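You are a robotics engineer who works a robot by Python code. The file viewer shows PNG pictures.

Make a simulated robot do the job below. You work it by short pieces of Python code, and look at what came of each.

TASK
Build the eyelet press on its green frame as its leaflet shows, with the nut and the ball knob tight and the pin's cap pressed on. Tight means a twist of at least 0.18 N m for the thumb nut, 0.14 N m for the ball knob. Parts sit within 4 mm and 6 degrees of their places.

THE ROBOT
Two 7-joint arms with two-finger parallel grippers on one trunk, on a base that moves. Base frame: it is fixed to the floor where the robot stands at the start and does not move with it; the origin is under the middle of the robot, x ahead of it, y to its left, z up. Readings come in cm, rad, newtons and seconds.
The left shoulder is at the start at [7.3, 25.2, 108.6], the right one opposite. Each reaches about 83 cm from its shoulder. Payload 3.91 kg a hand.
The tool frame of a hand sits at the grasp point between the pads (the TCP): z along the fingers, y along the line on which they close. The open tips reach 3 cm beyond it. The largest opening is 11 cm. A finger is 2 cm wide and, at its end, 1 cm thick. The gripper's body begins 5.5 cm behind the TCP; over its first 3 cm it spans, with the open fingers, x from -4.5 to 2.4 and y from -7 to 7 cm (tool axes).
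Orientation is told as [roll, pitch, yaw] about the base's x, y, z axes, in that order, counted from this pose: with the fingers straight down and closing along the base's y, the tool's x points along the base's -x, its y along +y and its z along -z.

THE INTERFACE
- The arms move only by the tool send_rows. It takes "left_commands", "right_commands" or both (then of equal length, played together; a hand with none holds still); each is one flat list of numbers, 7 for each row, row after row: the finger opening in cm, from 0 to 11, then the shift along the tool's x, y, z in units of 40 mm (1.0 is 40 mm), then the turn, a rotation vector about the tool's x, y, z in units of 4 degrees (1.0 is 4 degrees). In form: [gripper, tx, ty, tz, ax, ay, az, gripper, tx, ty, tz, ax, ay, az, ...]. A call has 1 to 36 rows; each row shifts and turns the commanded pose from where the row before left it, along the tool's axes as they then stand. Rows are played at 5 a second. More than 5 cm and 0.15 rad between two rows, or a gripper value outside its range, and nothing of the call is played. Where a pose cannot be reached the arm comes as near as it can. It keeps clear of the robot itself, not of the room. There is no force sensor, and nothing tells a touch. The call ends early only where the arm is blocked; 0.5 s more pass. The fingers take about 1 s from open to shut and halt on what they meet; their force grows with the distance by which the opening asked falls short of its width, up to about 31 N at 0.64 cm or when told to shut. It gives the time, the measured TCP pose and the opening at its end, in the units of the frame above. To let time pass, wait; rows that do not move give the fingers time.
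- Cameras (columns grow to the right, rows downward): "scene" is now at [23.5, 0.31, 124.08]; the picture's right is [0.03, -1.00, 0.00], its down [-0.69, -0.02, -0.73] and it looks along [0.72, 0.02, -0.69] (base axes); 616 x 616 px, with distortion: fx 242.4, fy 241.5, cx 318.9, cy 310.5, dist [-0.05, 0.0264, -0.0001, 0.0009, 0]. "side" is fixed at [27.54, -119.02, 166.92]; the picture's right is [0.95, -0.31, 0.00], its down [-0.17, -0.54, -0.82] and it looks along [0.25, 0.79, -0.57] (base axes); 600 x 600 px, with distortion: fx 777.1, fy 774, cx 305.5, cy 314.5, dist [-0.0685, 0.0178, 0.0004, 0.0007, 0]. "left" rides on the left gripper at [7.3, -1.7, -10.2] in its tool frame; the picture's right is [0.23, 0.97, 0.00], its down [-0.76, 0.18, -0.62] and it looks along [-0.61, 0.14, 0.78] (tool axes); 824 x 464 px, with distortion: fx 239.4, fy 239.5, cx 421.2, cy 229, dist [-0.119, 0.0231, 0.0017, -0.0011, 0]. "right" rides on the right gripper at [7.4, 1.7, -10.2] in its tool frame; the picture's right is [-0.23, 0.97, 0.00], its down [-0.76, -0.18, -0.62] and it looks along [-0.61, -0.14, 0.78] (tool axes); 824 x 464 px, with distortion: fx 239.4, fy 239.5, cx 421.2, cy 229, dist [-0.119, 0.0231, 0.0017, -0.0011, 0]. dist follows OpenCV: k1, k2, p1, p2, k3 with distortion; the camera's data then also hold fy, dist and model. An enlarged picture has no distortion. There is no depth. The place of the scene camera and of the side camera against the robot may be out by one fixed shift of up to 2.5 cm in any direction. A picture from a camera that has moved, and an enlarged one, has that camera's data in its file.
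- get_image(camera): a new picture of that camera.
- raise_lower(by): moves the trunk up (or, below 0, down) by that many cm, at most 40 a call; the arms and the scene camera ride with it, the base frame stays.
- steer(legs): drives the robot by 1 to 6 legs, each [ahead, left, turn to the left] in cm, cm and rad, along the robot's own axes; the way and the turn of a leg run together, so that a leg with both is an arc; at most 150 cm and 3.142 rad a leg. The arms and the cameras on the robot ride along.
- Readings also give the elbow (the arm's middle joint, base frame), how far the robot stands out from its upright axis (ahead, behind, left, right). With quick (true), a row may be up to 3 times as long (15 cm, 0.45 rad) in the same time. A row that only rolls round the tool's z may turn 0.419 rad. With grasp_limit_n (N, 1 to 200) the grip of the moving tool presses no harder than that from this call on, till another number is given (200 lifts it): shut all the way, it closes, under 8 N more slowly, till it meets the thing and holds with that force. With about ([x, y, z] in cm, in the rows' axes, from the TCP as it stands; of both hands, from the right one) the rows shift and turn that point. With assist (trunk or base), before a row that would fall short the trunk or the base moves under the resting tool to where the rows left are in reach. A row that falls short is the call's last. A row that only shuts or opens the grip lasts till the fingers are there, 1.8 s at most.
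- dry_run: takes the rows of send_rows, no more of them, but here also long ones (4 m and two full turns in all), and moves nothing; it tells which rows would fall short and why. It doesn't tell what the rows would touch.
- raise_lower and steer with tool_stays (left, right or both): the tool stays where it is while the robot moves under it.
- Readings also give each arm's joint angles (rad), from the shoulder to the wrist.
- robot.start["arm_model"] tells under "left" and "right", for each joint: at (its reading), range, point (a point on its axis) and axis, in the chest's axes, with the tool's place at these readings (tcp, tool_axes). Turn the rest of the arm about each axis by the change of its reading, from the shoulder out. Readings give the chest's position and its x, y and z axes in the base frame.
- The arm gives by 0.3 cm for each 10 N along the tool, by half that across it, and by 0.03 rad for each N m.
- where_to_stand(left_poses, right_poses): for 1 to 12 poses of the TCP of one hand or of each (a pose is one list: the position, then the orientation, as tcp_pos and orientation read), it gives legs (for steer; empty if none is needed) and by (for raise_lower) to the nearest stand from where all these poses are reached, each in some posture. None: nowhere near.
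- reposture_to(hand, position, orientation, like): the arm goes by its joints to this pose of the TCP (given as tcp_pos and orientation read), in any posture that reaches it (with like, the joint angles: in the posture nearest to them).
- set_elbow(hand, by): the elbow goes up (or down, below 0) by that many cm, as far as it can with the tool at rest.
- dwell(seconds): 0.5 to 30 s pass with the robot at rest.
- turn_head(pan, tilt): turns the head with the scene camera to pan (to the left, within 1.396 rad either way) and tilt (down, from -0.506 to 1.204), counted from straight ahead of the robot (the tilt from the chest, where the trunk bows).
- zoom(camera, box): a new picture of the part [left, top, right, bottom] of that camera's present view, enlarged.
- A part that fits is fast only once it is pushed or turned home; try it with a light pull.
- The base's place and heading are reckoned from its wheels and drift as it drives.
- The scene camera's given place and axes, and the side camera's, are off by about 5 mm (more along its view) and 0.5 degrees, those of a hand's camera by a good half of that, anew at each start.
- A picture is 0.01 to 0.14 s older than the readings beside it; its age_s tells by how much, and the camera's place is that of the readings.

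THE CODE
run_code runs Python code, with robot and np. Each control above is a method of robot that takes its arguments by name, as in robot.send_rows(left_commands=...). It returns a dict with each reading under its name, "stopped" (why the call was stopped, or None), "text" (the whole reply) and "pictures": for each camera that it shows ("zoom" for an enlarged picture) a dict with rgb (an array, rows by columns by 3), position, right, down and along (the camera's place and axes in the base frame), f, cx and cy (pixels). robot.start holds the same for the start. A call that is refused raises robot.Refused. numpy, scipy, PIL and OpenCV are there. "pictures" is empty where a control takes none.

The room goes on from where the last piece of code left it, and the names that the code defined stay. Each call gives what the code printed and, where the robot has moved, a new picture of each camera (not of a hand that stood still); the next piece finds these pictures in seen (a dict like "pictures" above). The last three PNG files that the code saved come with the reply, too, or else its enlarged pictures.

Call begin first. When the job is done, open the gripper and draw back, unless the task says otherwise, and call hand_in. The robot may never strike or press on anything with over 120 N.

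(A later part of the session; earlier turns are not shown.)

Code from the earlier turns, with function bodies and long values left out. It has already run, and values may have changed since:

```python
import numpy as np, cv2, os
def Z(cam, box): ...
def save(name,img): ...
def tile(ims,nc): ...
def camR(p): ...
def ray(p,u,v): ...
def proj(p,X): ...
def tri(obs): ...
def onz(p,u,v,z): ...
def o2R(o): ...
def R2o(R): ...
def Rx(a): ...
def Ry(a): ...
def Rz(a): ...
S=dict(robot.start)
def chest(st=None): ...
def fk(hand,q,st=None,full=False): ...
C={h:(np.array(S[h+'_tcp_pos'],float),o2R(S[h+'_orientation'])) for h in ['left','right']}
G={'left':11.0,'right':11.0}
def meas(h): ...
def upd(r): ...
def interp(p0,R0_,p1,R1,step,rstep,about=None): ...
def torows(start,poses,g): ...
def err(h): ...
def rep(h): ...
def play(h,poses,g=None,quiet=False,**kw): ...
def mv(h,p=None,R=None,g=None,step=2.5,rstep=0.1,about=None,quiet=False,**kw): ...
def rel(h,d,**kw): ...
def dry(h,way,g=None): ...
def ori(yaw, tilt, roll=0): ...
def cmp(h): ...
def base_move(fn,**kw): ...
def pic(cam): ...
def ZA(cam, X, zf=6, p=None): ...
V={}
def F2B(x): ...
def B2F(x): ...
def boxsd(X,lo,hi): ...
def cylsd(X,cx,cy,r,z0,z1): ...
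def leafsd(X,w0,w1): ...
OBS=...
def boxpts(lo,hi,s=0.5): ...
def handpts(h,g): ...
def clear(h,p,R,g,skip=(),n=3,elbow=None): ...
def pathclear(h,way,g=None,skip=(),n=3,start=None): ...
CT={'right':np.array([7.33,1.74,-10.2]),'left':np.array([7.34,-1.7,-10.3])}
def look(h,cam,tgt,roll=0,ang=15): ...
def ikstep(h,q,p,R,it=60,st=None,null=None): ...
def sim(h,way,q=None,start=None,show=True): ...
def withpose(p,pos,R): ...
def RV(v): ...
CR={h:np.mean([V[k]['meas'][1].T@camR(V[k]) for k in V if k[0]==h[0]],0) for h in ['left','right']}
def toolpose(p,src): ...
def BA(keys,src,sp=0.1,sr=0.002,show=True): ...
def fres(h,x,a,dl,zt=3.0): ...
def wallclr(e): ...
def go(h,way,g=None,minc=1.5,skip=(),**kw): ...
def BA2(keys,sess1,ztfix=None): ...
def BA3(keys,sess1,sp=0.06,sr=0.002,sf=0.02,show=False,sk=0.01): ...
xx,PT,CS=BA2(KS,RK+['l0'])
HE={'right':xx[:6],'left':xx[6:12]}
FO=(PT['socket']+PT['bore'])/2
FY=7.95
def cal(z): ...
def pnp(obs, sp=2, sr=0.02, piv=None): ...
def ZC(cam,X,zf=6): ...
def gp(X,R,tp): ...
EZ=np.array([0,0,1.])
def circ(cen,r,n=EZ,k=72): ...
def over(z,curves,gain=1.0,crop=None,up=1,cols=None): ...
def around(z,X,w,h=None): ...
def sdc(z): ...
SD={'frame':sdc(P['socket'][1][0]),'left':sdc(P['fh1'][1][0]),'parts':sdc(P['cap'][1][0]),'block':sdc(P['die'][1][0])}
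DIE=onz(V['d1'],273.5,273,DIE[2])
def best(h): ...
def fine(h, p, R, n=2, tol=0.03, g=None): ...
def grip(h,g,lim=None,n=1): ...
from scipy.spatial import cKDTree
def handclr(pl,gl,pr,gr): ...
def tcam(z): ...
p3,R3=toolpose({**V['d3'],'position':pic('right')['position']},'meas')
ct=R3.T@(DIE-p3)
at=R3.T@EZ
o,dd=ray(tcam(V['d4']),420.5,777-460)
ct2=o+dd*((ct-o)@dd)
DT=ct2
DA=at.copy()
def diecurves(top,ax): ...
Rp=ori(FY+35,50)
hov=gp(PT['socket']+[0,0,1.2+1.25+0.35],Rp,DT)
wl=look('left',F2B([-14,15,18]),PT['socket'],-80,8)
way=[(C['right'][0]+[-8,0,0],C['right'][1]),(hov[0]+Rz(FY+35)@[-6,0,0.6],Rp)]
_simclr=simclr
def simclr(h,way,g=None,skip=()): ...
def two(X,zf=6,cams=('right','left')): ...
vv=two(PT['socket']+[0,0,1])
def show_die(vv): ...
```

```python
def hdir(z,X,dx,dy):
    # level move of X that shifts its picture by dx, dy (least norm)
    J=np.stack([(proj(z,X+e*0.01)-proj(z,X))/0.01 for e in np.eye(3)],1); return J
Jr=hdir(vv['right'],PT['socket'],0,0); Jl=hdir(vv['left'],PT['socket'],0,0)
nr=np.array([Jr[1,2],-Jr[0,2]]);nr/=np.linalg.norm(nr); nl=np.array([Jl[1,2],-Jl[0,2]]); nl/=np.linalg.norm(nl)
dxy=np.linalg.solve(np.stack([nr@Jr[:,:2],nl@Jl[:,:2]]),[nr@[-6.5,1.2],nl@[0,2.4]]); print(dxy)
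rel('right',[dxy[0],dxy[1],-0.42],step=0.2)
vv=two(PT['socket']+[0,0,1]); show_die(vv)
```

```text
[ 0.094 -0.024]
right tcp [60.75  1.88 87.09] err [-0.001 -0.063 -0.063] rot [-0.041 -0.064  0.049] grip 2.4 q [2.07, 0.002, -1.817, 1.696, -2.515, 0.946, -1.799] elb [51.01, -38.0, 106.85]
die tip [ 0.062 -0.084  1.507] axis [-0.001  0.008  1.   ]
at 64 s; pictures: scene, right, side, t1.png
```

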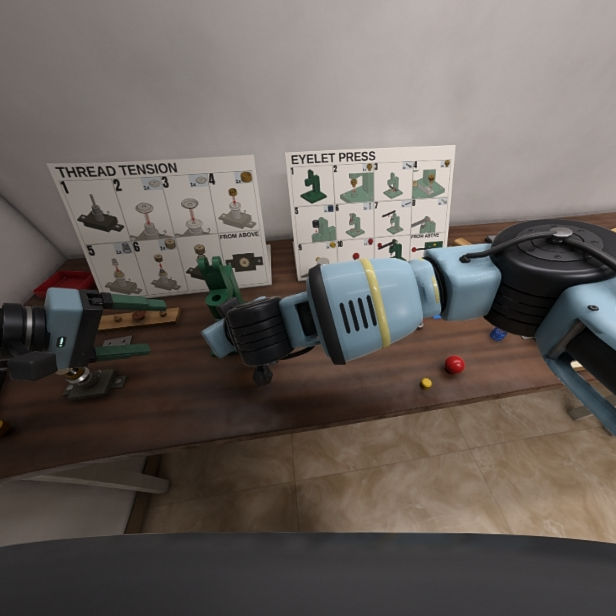

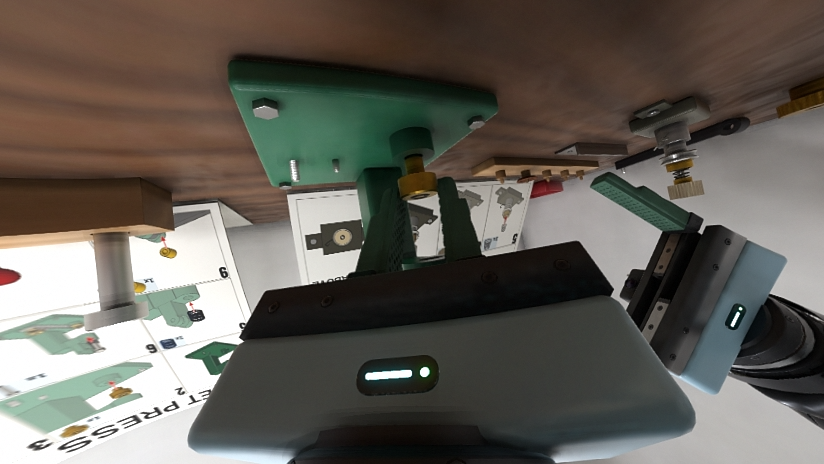

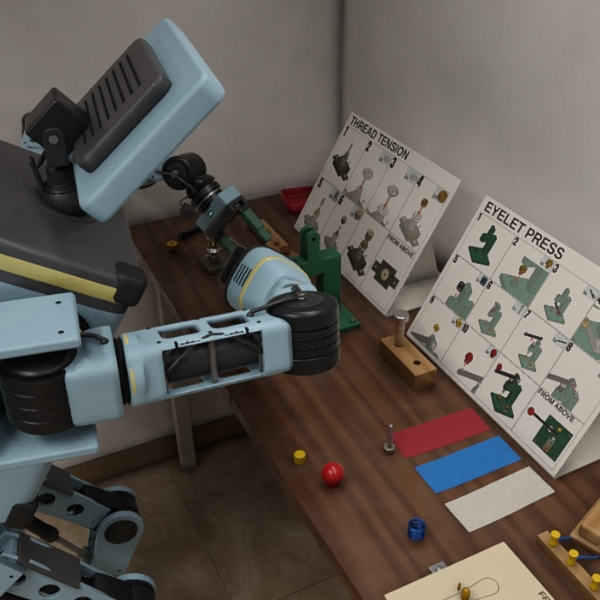

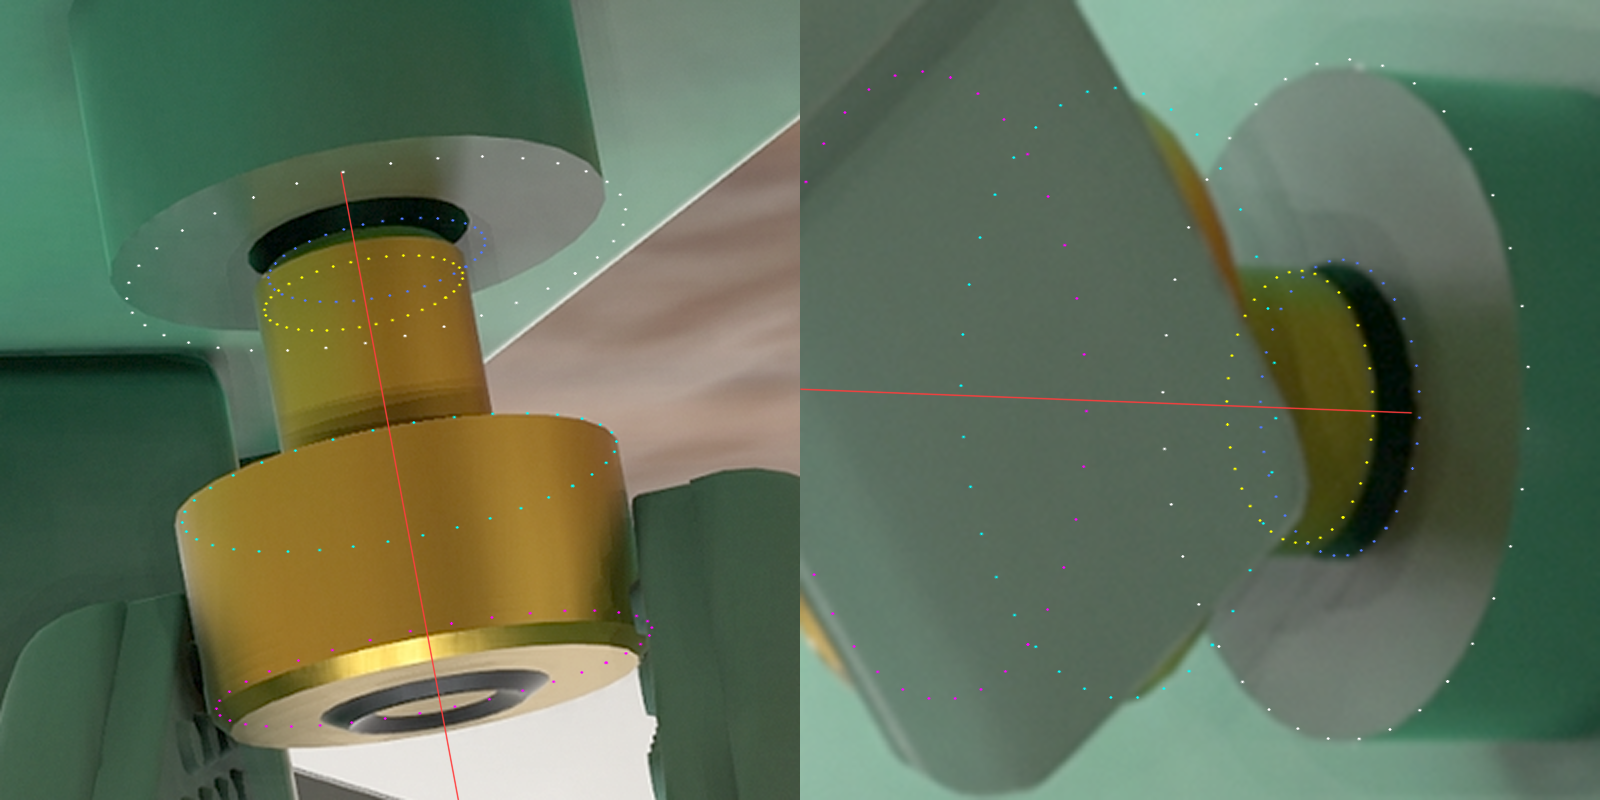

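```python
rel('right',[0,0,-0.6],step=0.15)
v1=ZC('right',PT['socket']+[0,0,1])
rel('right',[0,0,-0.8],step=0.15)
vv=two(PT['socket']+[0,0,1]); show_die(vv)
save('t2.png',over(v1,[],1.4))
```

```text
right tcp [60.74  1.95 86.53] err [-0.011  0.007 -0.023] rot [-0.014 -0.039 -0.079] grip 2.4 q [2.061, -0.002, -1.822, 1.689, -2.525, 0.942, -1.796] elb [51.34, -38.02, 106.27]
right tcp [60.81  2.01 85.84] err [0.059 0.067 0.087] rot [-0.119  0.019  0.106] grip 2.4 q [2.046, -0.005, -1.831, 1.679, -2.539, 0.935, -1.792] elb [50.83, -37.72, 105.88]
die tip [ 0.04  -0.041  0.272] axis [0.    0.009 1.   ]
at 66 s; pictures: scene, right, side, t1.png, t2.png
```

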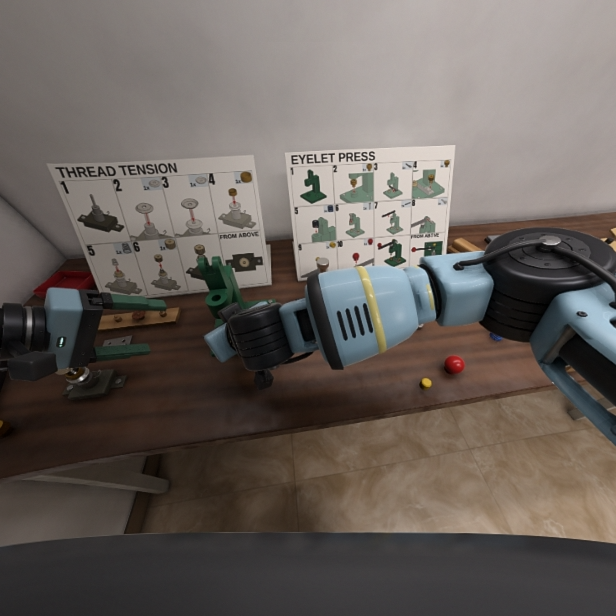

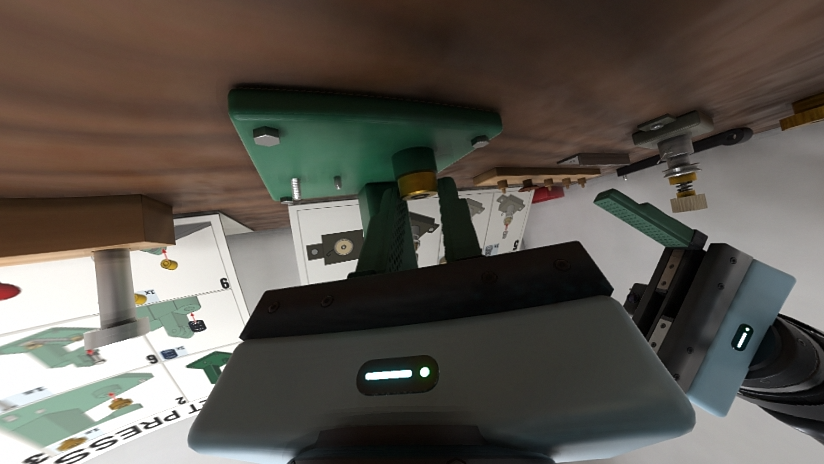

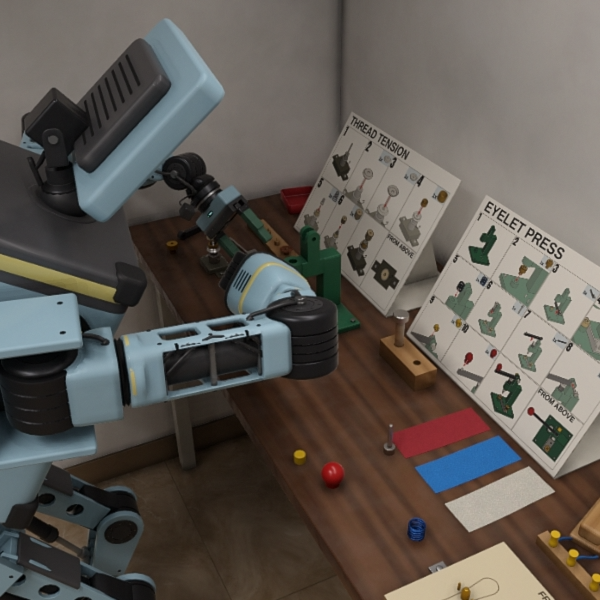

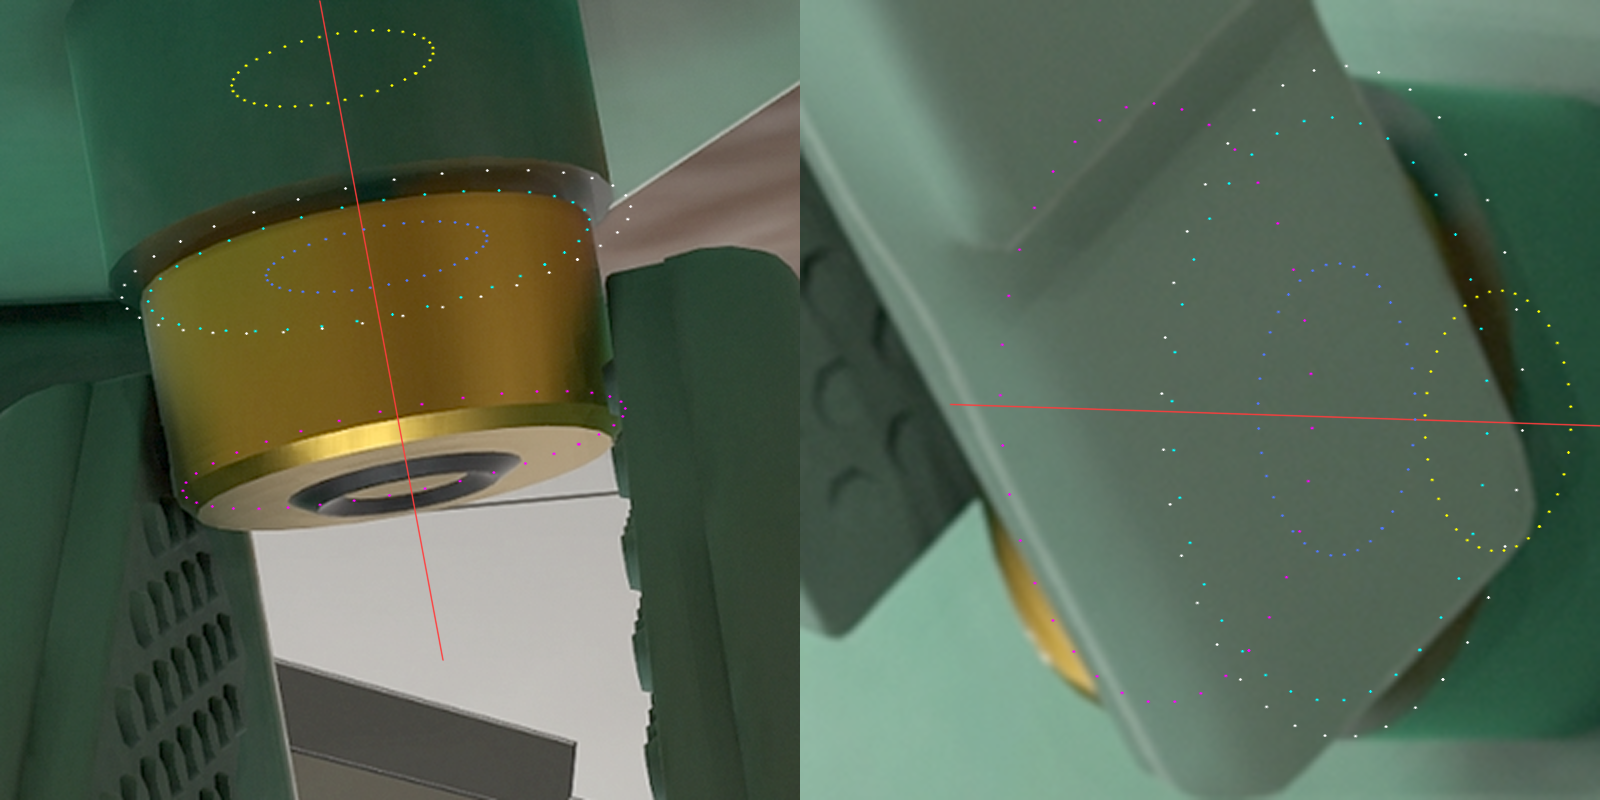

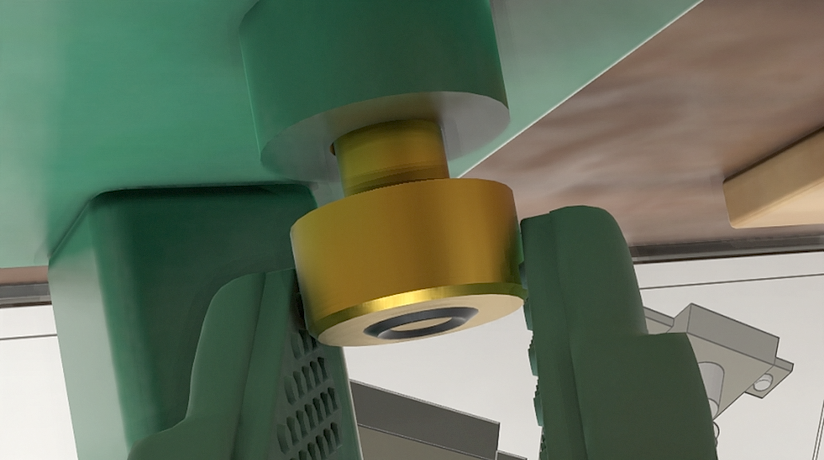

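```python
rel('right',[0,0,-0.25],step=0.1)
v1=ZC('right',PT['socket']+[0,0,1])
grip('right',3.6)
v2=ZC('right',PT['socket']+[0,0,1])
rel('right',Rz(FY+35)@[-2.5,0,0.8],step=1,quiet=True)
rel('right',Rz(FY+35)@[-4,0,3],step=1.5)
save('t1.png',tile([over(v1,[],1.4,[200,50,620,400]),over(v2,[],1.4,[200,50,620,400]),over(ZC('left',PT['socket']+[0,0,1]),[],1.4,[200,50,620,400])],3))
```

```text
right tcp [60.8  2.  85.8] err [0.049 0.057 0.297] rot [-0.134 -0.073  0.018] grip 2.4 q [2.044, -0.005, -1.831, 1.679, -2.543, 0.935, -1.792] elb [50.83, -37.72, 105.88]
grip right 3.54 err [0.069 0.297 0.037] [-0.082 -0.181 -0.083]
right tcp [56.17 -2.51 89.44] err [ 0.177 -0.024  0.137] rot [-0.082 -0.181 -0.083] grip 3.54 q [2.11, 0.126, -1.794, 1.981, -2.546, 1.086, -1.714] elb [50.95, -41.98, 108.38]
at 70 s; pictures: scene, right, side, t1.png
```

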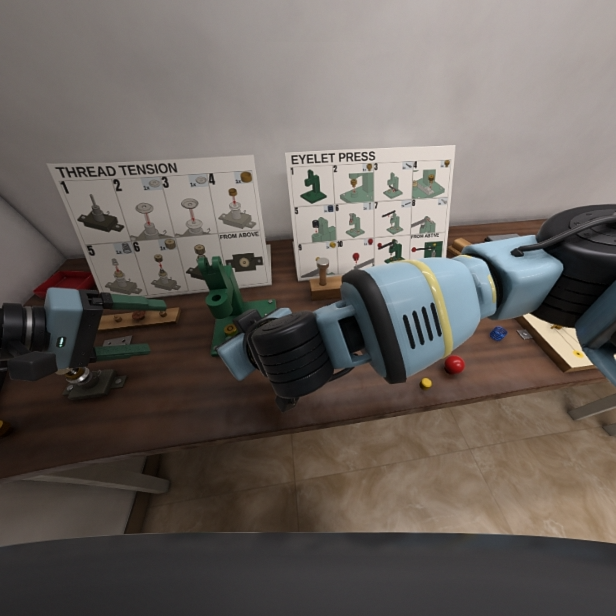

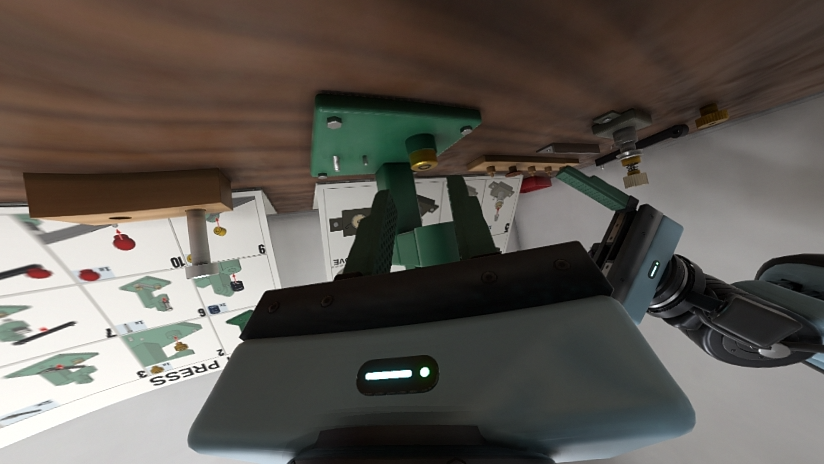

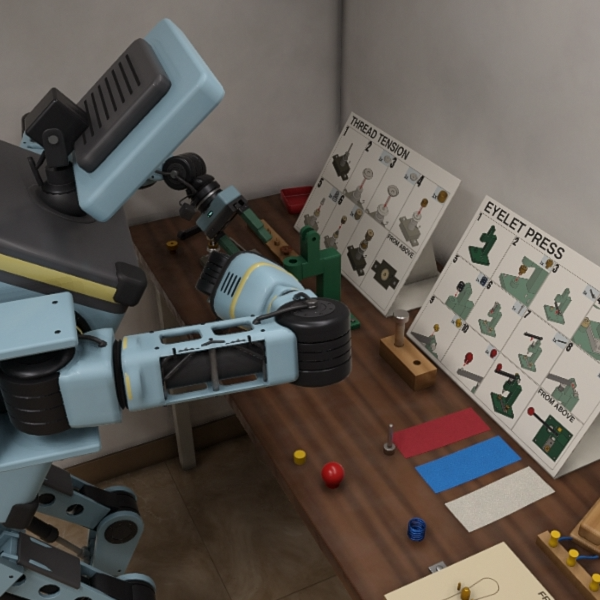

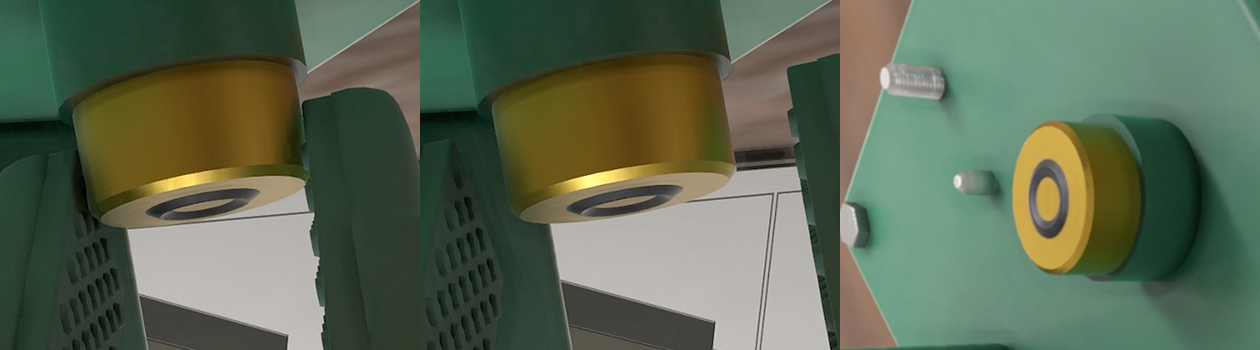

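```python
OBS['socket']=lambda X:cylsd(X,0,0,1.4,0,2.75)
go('right',[(F2B([-6,-22,22]),ori(FY+45,45))],g=9)
FH=(PT['fh1']+PT['fh2'])/2
wa=look('left',F2B([-6,20,22]),FH,-90,10); wb=look('left',F2B([0,12,20]),FH,0,15)
wb=(F2B([1,24,11]),ori(FY+90,20))
print(simclr('left',[(C['left'][0]+[0,0,6],C['left'][1]),wb]))
go('left',[(C['left'][0]+[0,0,6],C['left'][1]),(F2B([-2,22,16]),ori(FY+45,10))],g=9)
V['f1']=ZC('left',FH+[0,3,0],5)
go('left',[wb],g=9)
V['f2']=ZC('left',FH+[0,2,0],5)
V['f0']=ZC('side',FH+[0,2,0],6)
save('t1.png',tile([over(V['f1'],[],1.2),over(V['f2'],[],1.2)],1))
```

```text
clear [(4.89, 'finger', 'head'), (5.96, 'finger', 'plate'), (6.4, 'finger', 'arm')]
right tcp [ 58.77 -19.65 103.27] err [-0.157 -0.112 -0.11 ] rot [ 0.374 -0.132 -0.231] grip 8.97 q [2.47, 0.712, -1.749, 2.169, -1.778, 0.805, -2.435] elb [43.1, -60.38, 118.87]
([(1.65, 'finger', 'tension'), (3.34, 'fore', 'wall'), (5.0, 'body', 'tension'), (6.06, 'finger', 'rack')], 0.0, array([ 2.06,  1.12, -1.5 ,  1.83, -1.81,  1.87, -0.75]))
clear [(3.34, 'fore', 'wall'), (5.0, 'body', 'tension'), (5.17, 'finger', 'tension')]
left tcp [56.78 24.56 97.27] err [-0.023 -0.032 -0.11 ] rot [0.089 0.074 0.011] grip 9.02 q [2.124, 1.265, -1.372, 2.011, -1.649, 1.787, -1.489] elb [31.02, 40.45, 109.82]
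clear [(1.65, 'finger', 'tension'), (6.06, 'finger', 'rack'), (7.54, 'fore', 'wall')]
left tcp [59.49 27.14 92.33] err [-0.007  0.152 -0.05 ] rot [-0.011  0.053  0.045] grip 9.02 q [2.049, 1.126, -1.466, 1.831, -1.817, 1.89, -0.766] elb [35.01, 38.41, 108.23]
at 77 s; pictures: scene, right, left, side, t1.png
```

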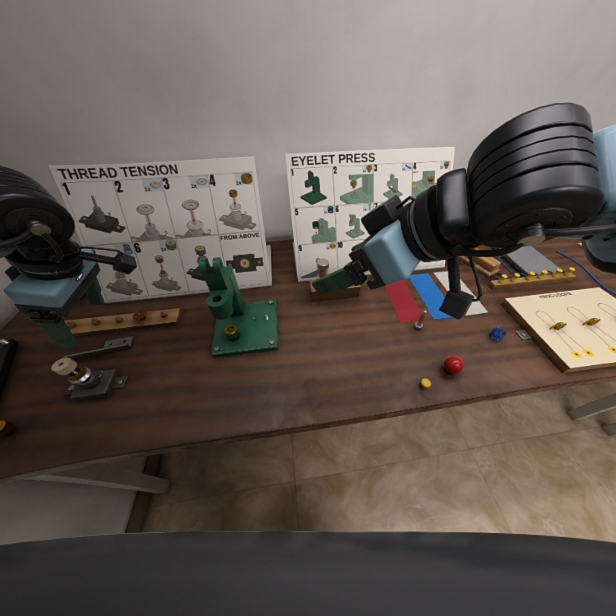

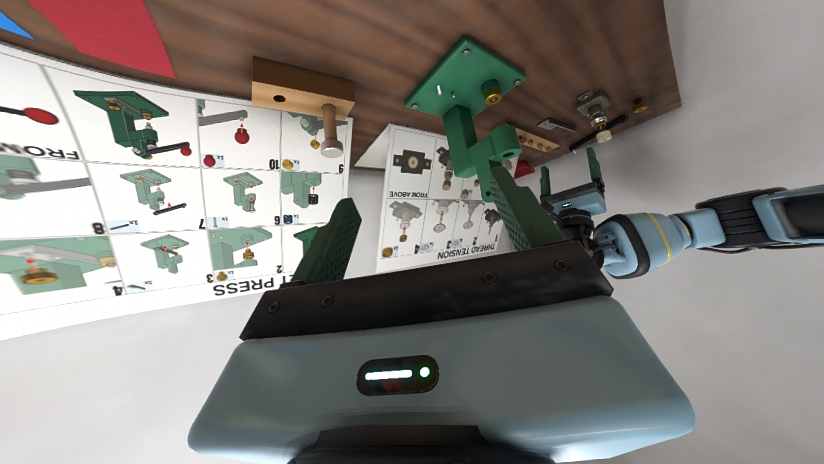

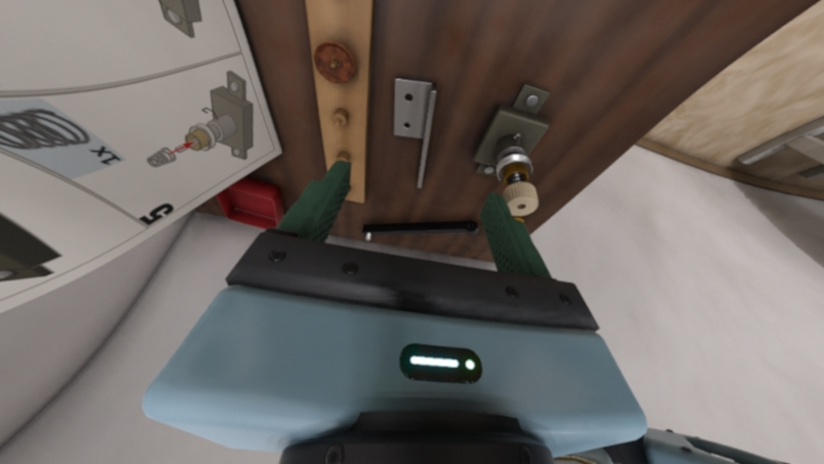

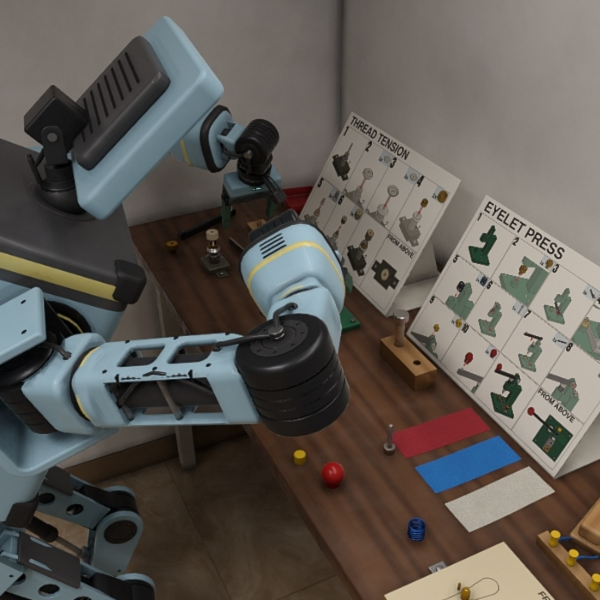

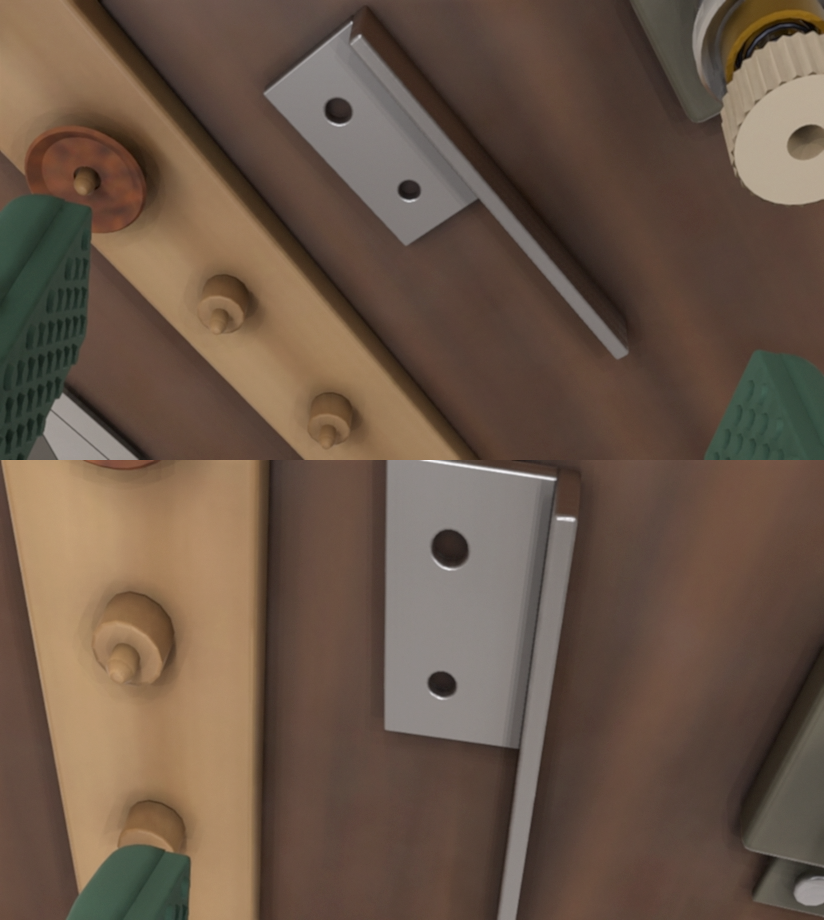

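```python
FE={}
for n,ob in {'h2':[(V['f1'],338.5,111.5),(V['f2'],450,88.5),(SD['left'],962-616,955-616),(CS['r5'],188.5,178.5)],'h1':[(V['f1'],409,190),(V['f2'],442,224.5),(SD['left'],932-616,929-616),(CS['r5'],167.5,166)],
 'BL':[(V['f1'],406,246),(V['f2'],385,269),(SD['left'],942-616,910-616)],'BR':[(V['f1'],263,93),(SD['left'],1002-616,965-616)],'tR':[(V['f1'],355.5,38.5),(V['f2'],566,58),(SD['left'],938-616,963-616)],'tL':[(V['f1'],624,355.5),(SD['left'],818-616,855-616),(CS['r5'],94,142)]}.items():
    FE[n],e=tri(ob); print(n,B2F(FE[n]),e)
zf_=(FE['h1'][2]+FE['h2'][2])/2; zt_=(FE['tR'][2]+FE['tL'][2])/2
A={n:onz(V['f1'],*uv,z_) for n,uv,z_ in [('h2',(338.5,111.5),zf_),('h1',(409,190),zf_),('BL',(406,246),zf_),('BR',(263,93),zf_),('tRb',(351,42),zt_),('tRf',(360,35),zt_),('tLb',(619,359),zt_),('tLf',(629,352),zt_)]}
bl=(A['tLb']+A['tLf']-A['tRb']-A['tRf'])/2; fyaw=np.degrees(np.arctan2(-bl[0],bl[1])); print('yaw',fyaw,'holes yaw',np.degrees(np.arctan2(-(A['h1']-A['h2'])[0],(A['h1']-A['h2'])[1])))
for n in A: print(n,(A[n]-A['h1'])@Rz(fyaw))
print('table z',B2F(tri([(V['f1'],367,6),(SD['left'],942-616,986-616)])[0]))
```

```text
h2 [ 2.967 24.469 -1.036] [0.15  0.125 0.085 0.044]
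h1 [ 2.66  27.232 -0.985] [0.166 0.125 0.079 0.072]
BL [ 3.696 28.67  -1.039] [0.176 0.133 0.154]
BR [ 4.371 23.283 -1.267] [0.074 0.074]
tR [ 1.147 22.853 -0.078] [0.088 0.072 0.068]
tL [-0.064 34.486  0.021] [0.207 0.178 0.031]
yaw 14.516856549669445 holes yaw 14.428891242374249
h2 [-0.004 -2.796  0.   ]
h1 [0. 0. 0.]
BL [1.177 1.304 0.   ]
BR [ 1.158 -4.307  0.   ]
tRb [-1.804 -4.235  0.982]
tRf [-2.076 -4.231  0.982]
tLb [-1.758  7.533  0.982]
tLf [-2.123  7.481  0.982]
table z [ 1.078 22.81  -1.27 ]
at 77 s; pictures: none, as the robot has not moved
```

```python
for n,ob in {'h2':[(V['f1'],338.5,111.5),(V['f2'],450,88.5)],'h1':[(V['f1'],409,190),(V['f2'],442,224.5)],'BL':[(V['f1'],406,246),(V['f2'],385,269)],'tR':[(V['f1'],355.5,38.5),(V['f2'],566,58)]}.items():
    X,e=tri(ob); print(n,B2F(X),e)
H1=(tri([(V['f1'],409,190),(V['f2'],442,224.5)])[0])
OBS['table']=lambda X:boxsd(X,[-20.8,-150,-4],[45,53.5,-1.2])
OBS['rack']=lambda X:np.minimum(boxsd(X,[5.3,14,-1.2],[10.5,41,-0.3]),boxsd(X,[6,14,-1.2],[10,41,1.8]))
for t in [22,28,34]:
    Rg=ori(fyaw+90,t); Rpl=ori(FY+90,t)
    wg=gp(H1+Rz(fyaw)@[-1.94,0.3,0.2],Rg,[1,0,2.95]); wp=gp(F2B([3.79-1.94,-4.36+0.3,0.5+0.2]),Rpl,[1,0,2.95])
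    print(t,'pick',simclr('left',[(wg[0]+[0,0,4],Rg),wg],1.4))
    way=[(wg[0]+[0,0,5],Rg),(F2B([-10,14,14]),Rpl),(F2B([-12,-9,14]),Rpl),(wp[0]+Rz(FY)@[0,-4,3.5],Rpl),(wp[0]+[0,0,1.6],Rpl),wp]
    print(t,'place',clear('left',*wp,0.35,n=5),clear('left',wp[0]+[0,0,1.6],Rpl,0.35,n=5)); sim('left',way)
```

```text
h2 [ 3.005 24.684 -1.516] [0.082 0.082]
h1 [ 2.686 27.527 -1.513] [0.068 0.068]
BL [ 3.749 29.019 -1.593] [0.077 0.077]
tR [ 1.132 22.925 -0.234] [0.064 0.064]
22 pick ([(-0.79, 'finger', 'rack'), (-0.45, 'finger', 'tension'), (-0.16, 'finger', 'table'), (0.28, 'body', 'tension')], 0.0, array([ 1.9 ,  1.15, -1.55,  1.76, -1.93,  1.72, -0.69]))
22 place [(0.45, 'finger', 'plate'), (0.61, 'back', 'head'), (0.89, 'finger', 'socket'), (0.9, 'back', 'arm'), (0.92, 'back', 'clevis')] [(0.9, 'back', 'clevis'), (0.92, 'finger', 'socket'), (1.55, 'back', 'head'), (1.68, 'back', 'arm'), (1.83, 'back', 'column')]
 q [ 1.98  1.17 -1.51  1.79 -1.88  1.83 -0.71] elb [ 34.  39. 107.] worst 0.0
 q [ 2.18  1.02 -1.52  2.25 -1.55  2.01 -0.21] elb [ 38.  37. 111.] worst 0.0064
 q [ 2.18  0.29 -1.53  1.9  -1.4   1.98  0.21] elb [ 51.  16. 112.] worst 0.0005
 q [ 2.1   0.25 -1.64  1.42 -1.67  1.87 -0.27] elb [ 51.  15. 109.] worst 0.0001
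 q [ 2.07  0.37 -1.66  1.52 -1.7   1.83 -0.28] elb [ 50.  19. 108.] worst 0.0
 q [ 2.05  0.36 -1.68  1.51 -1.72  1.81 -0.28] elb [ 50.  19. 107.] worst 0.0
28 pick ([(-0.81, 'finger', 'rack'), (-0.45, 'finger', 'tension'), (-0.16, 'finger', 'table'), (0.49, 'body', 'tension')], 0.0, array([ 1.9 ,  1.1 , -1.58,  1.76, -1.99,  1.8 , -0.65]))
28 place [(0.46, 'finger', 'plate'), (0.97, 'finger', 'socket'), (1.74, 'back', 'head'), (1.86, 'finger', 'table'), (2.04, 'back', 'arm')] [(1.07, 'finger', 'socket'), (2.04, 'back', 'clevis'), (2.06, 'finger', 'plate'), (2.32, 'back', 'head'), (2.55, 'back', 'arm')]
 q [ 1.99  1.12 -1.54  1.79 -1.94  1.9  -0.67] elb [ 35.  38. 107.] worst 0.0
 q [ 2.31  0.96 -1.7   2.24 -1.53  2.01 -0.17] elb [ 39.  35. 113.] worst 0.0119
 q [ 2.27  0.23 -1.64  1.85 -1.34  1.97  0.2 ] elb [ 51.  14. 114.] worst 0.0001
 q [ 2.16  0.18 -1.77  1.35 -1.61  1.87 -0.28] elb [ 51.  13. 110.] worst 0.0001
 q [ 2.14  0.29 -1.79  1.46 -1.64  1.84 -0.27] elb [ 51.  16. 110.] worst 0.0
 q [ 2.12  0.29 -1.81  1.45 -1.66  1.81 -0.27] elb [ 51.  16. 109.] worst 0.0
34 pick ([(-0.86, 'finger', 'rack'), (-0.53, 'finger', 'tension'), (-0.15, 'finger', 'table'), (0.76, 'body', 'tension')], 0.0, array([ 1.91,  1.05, -1.62,  1.75, -2.04,  1.87, -0.61]))
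34 place [(0.46, 'finger', 'plate'), (1.07, 'finger', 'socket'), (1.86, 'finger', 'table'), (2.89, 'back', 'head'), (2.93, 'finger', 'column')] [(1.24, 'finger', 'socket'), (2.06, 'finger', 'plate'), (2.93, 'finger', 'column'), (3.04, 'finger', 'head'), (3.18, 'back', 'clevis')]
 q [ 1.99  1.07 -1.58  1.79 -1.99  1.97 -0.64] elb [ 37.  38. 107.] worst 0.0
 q [ 2.41  0.88 -1.86  2.22 -1.51  2.01 -0.13] elb [ 41.  34. 115.] worst 0.0141
 q [ 2.33  0.17 -1.75  1.8  -1.27  1.98  0.18] elb [ 51.  12. 116.] worst 0.0001
 q [ 2.2   0.1  -1.88  1.28 -1.55  1.89 -0.29] elb [ 51.  10. 111.] worst 0.0001
 q [ 2.19  0.21 -1.91  1.39 -1.58  1.85 -0.27] elb [ 51.  14. 111.] worst 0.0
 q [ 2.17  0.2  -1.92  1.38 -1.6   1.83 -0.27] elb [ 51.  14. 110.] worst 0.0
at 77 s; pictures: none, as the robot has not moved
```

```python
def hp_(h):
    p=pic(h); p['cam']=h; p['meas']=meas(h); p['fk']=fk(h,S[h+'_joint angles']); return p
pl=hp_('left'); tc=tcam(pl)
for uv in [(226,283),(262,233),(575,283),(598,327),(228,287),(143,408),(646,430),(600,332)]:
    o,dd=ray(tc,*uv); print(uv,o+dd*(2.3-o[0])/dd[0])
TK,e=tri([(cal(pl),521,206),(SD['left'],728-616,825-616),(V['f1'],806,142),(CS['r4'],227,487-460)]); print(B2F(TK),e)
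print('radius',np.linalg.norm(onz(V['f1'],734,160,TK[2])-onz(V['f1'],806,142,TK[2])))
for uv in [(266,400),(268,10)]: print('rack edge',B2F(onz(V['f2'],*uv,FO[2]-0.5)))
print('disc',B2F(tri([(V['f1'],85,183),(SD['left'],1098-616,906-616)])[0]))
```

```text
(226, 283) [ 2.3   -5.421 -7.588]
(262, 233) [ 2.3   -5.455 -5.663]
(575, 283) [ 2.3    5.482 -5.647]
(598, 327) [ 2.3    5.395 -7.47 ]
(228, 287) [ 2.3   -5.311 -7.687]
(143, 408) [  2.3    -5.259 -10.196]
(646, 430) [  2.3     5.086 -10.202]
(600, 332) [ 2.3    5.362 -7.647]
[-6.963 25.803  7.353] [0.147 0.054 0.08  0.072]
radius 1.215645764137273
rack edge [ 6.051 32.54  -0.5  ]
rack edge [ 6.223 23.51  -0.5  ]
disc [ 8.539 22.014  1.247]
at 77 s; pictures: none, as the robot has not moved
```

```python
_hp=handpts
def handpts(h,g):
    o=_hp(h,g); o['body']=(boxpts([-2.4,-5.6,-10.5],[2.4,5.6,-5.5],0.7),0); return o
OBS['tension']=lambda X:np.minimum(cylsd(X,-6.96,25.8,1.35,-1,7.4),boxsd(X,[-9.7,21.3,-1],[-4.3,30.5,1]))
OBS['rack']=lambda X:np.minimum(boxsd(X,[6.0,14,-1.2],[10.5,41,-0.3]),boxsd(X,[7,14,-1.2],[10,41,1.8]))
grip('left',1.5,200)
H1=onz(V['f2'],442,224.5,FO[2]-0.97); print(B2F(H1))
Rg=ori(fyaw+90,30)
wg=gp(H1+Rz(fyaw)@[-1.94,0.3,0.2],Rg,[1,0,2.95])
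go('left',[(wg[0]+[0,0,6],Rg),(wg[0]+[0,0,1.8],Rg)],minc=0.8,step=1.5)
V['f3']=ZC('left',H1,4.5)
FM={'h1':[0,0,0],'h2':[0,-2.785,0],'BL':[1.17,1.3,0],'BR':[1.17,-4.25,0]}
def fencecurves(H,R):
    f=lambda L:np.array(L,float)@R.T+H
    return [circ(H,0.3,R[:,2]),circ(f([0,-2.785,0]),0.35,R[:,2]),f([[-1.77,1.3,0],[1.17,1.3,0],[1.17,-4.25,0],[-1.77,-4.25,0]]),f([[-1.77,-4.25,1],[-1.77,7.5,1],[-2.12,7.5,1],[-2.12,-4.25,1],[-1.77,-4.25,1]])]
save('t1.png',over(V['f3'],fencecurves(H1,Rz(fyaw)),1.2,up=1.5))
```

```text
grip left 1.45 err [ 0.003  0.152 -0.08 ] [ 0.004 -0.054  0.006]
[ 2.662 27.068 -0.97 ]
clear [(2.19, 'finger', 'table'), (2.53, 'body', 'tension'), (3.2, 'finger', 'tension')]
left tcp [58.82 29.47 85.61] err [-0.099 -0.001  0.145] rot [-0.033 -0.009 -0.067] grip 1.45 q [2.054, 1.091, -1.684, 1.791, -1.934, 1.848, -0.627] elb [36.15, 37.98, 106.46]
at 80 s; pictures: scene, left, side, t1.png
```

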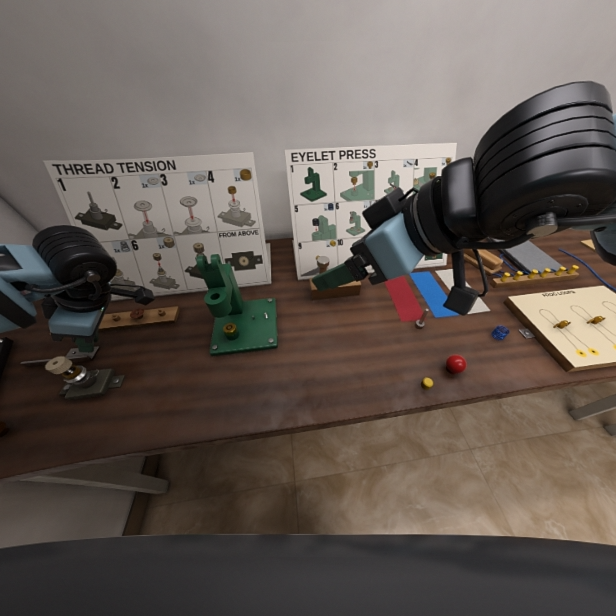

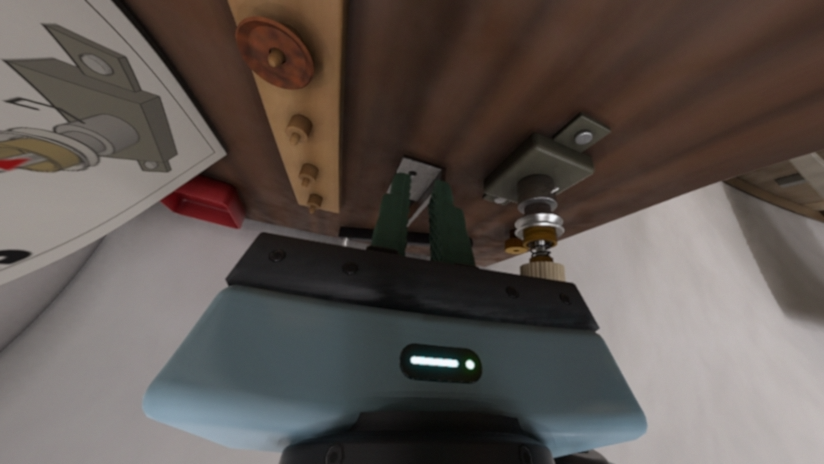

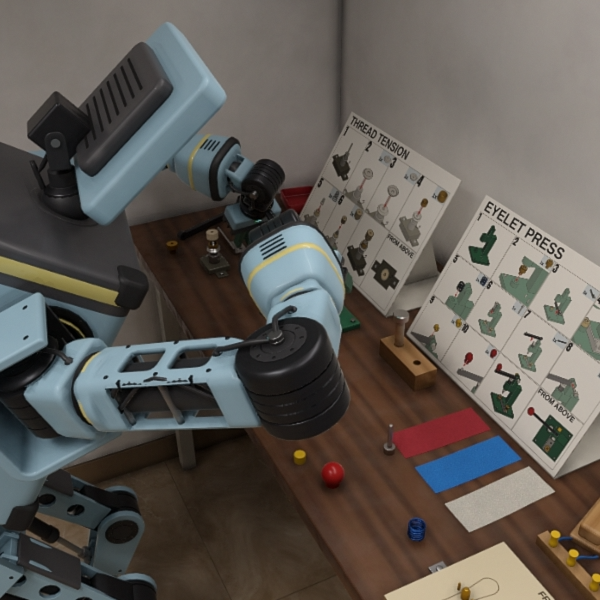

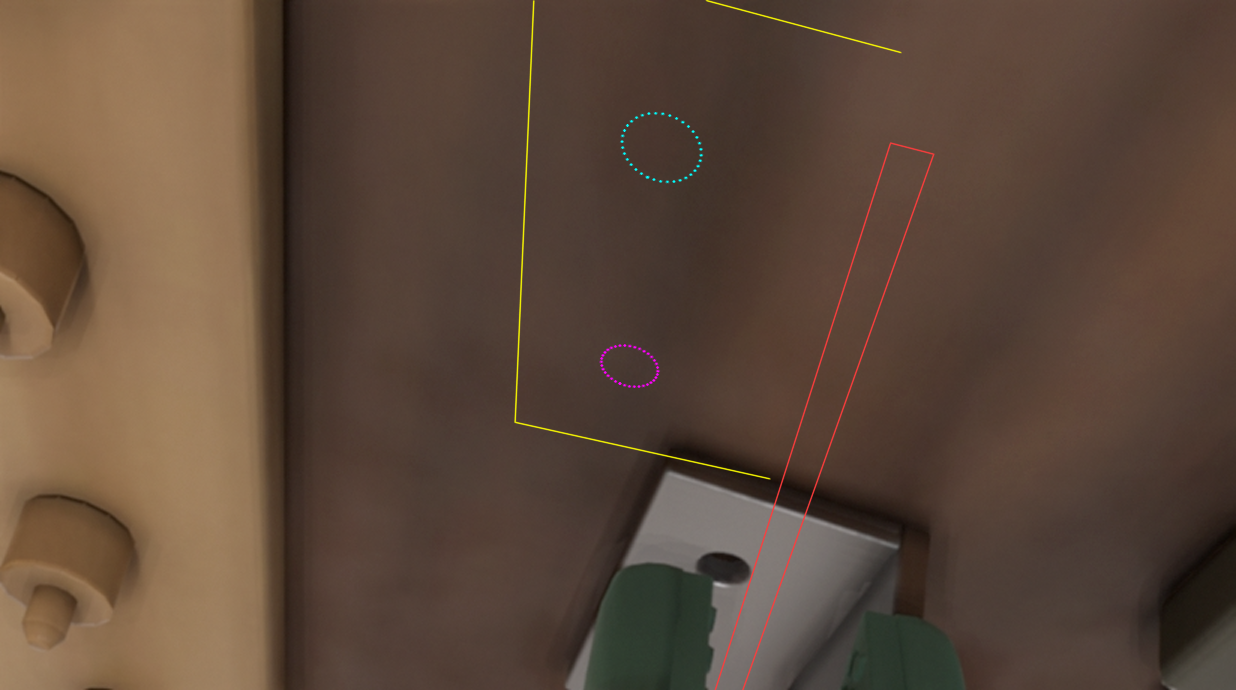

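```python
print(S['text'])
print(C['left'][0],wg[0],B2F(wg[0]+Rg@[1,0,2.95]))
X=F2B([1,32,0])
a=ZC('scene',X,5); b=ZC('side',X,6); c_=ZC('right',X,6); d_=ZC('left',X,4)
cv=fencecurves(H1,Rz(fyaw))+[TK]
save('t1.png',tile([over(a,cv,1.3),over(b,cv,1.3)],2)); save('t2.png',tile([over(c_,cv,1.3),over(d_,cv,1.3)],1))
```

```text
clock: 80.1
left_tcp_pos: [58.82, 29.47, 85.61]
left_orientation: [0.0, -0.523, 1.823]
left_grip_width: 1.45
left_joint angles: [2.054, 1.091, -1.684, 1.791, -1.934, 1.848, -0.627]
left_elbow: [36.15, 37.98, 106.46]
right_tcp_pos: [58.8, -19.63, 103.27]
right_orientation: [0.005, -0.792, 0.919]
right_grip_width: 8.97
right_joint angles: [2.505, 0.712, -1.728, 2.166, -1.74, 0.822, -2.445]
right_elbow: [42.62, -60.0, 118.29]
left joints allow a turn about the tool's z of: [2.443, -3.665]
trunk travel left (down, up): [-35.1, 16.4]
robot x, y, heading: [10.55, -15.45, -0.007]
stands out: [56.0, 30.7, 60.3, 51.4]
chest position: [16.17, -15.34, 109.23]
chest axes: [[0.8571, -0.0066, -0.5151], [0.0077, 1.0, 0.0], [0.5151, -0.004, 0.8571]]
head pan, tilt: [0.0, 0.852]
[58.919 29.471 85.465] [58.919 29.471 83.665] [ 0.701 27.145 -0.77 ]
at 80 s; pictures: t1.png, t2.png
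```

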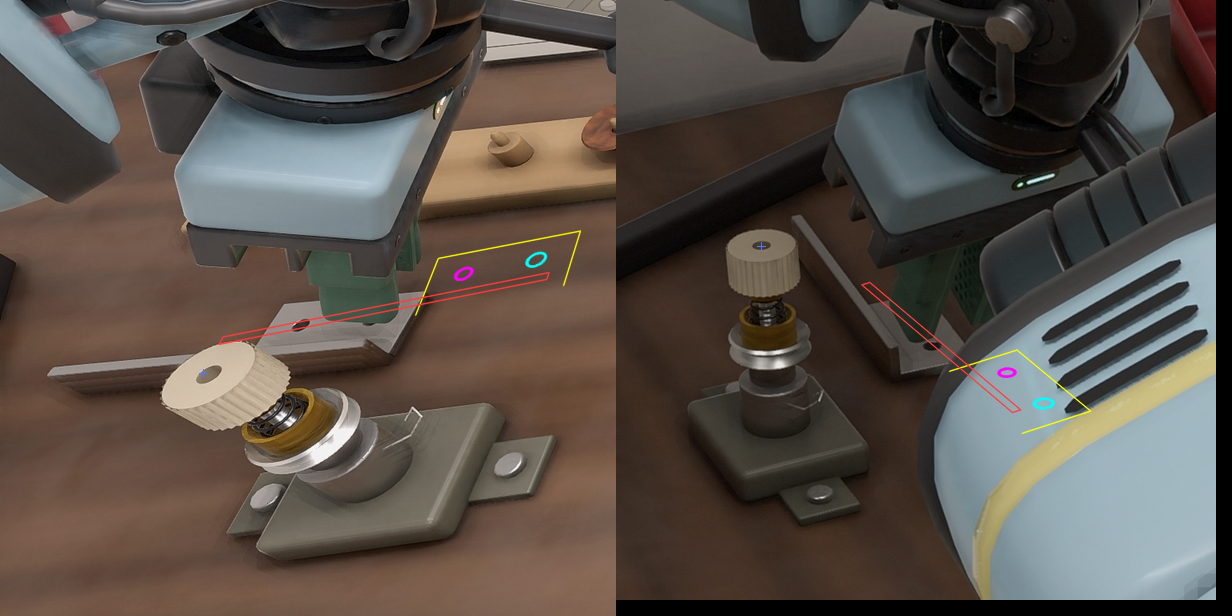

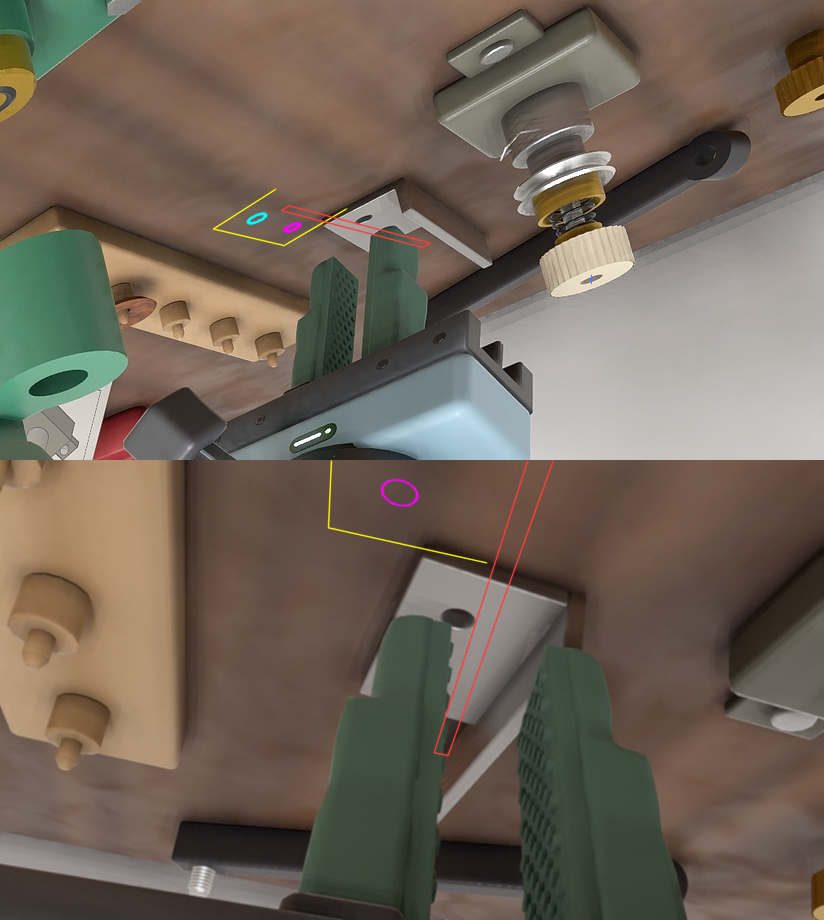

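```python
rel('left',[0,0,4],step=1,quiet=True)
go('left',[(F2B([0,31,11]),ori(FY+110,18))],g=6,step=1.5)
V['f4']=ZC('left',F2B([-0.5,34,-1]),4); V['f5']=ZC('right',F2B([-0.5,34,-1]),6); V['f6']=ZC('scene',F2B([-0.5,34,-1]),6)
save('t1.png',tile([over(V['f4'],[],1.2),over(V['f5'],[],1.2)],1))
```

```text
clear [(1.91, 'finger', 'tension'), (4.66, 'finger', 'rack'), (6.14, 'body', 'tension')]
left tcp [57.55 33.73 92.35] err [ 0.011 -0.052 -0.03 ] rot [ 0.323 -0.383 -0.08 ] grip 6.01 q [2.14, 1.248, -1.539, 1.731, -1.742, 1.881, -0.627] elb [31.86, 40.31, 108.78]
at 82 s; pictures: scene, left, side, t1.png
```

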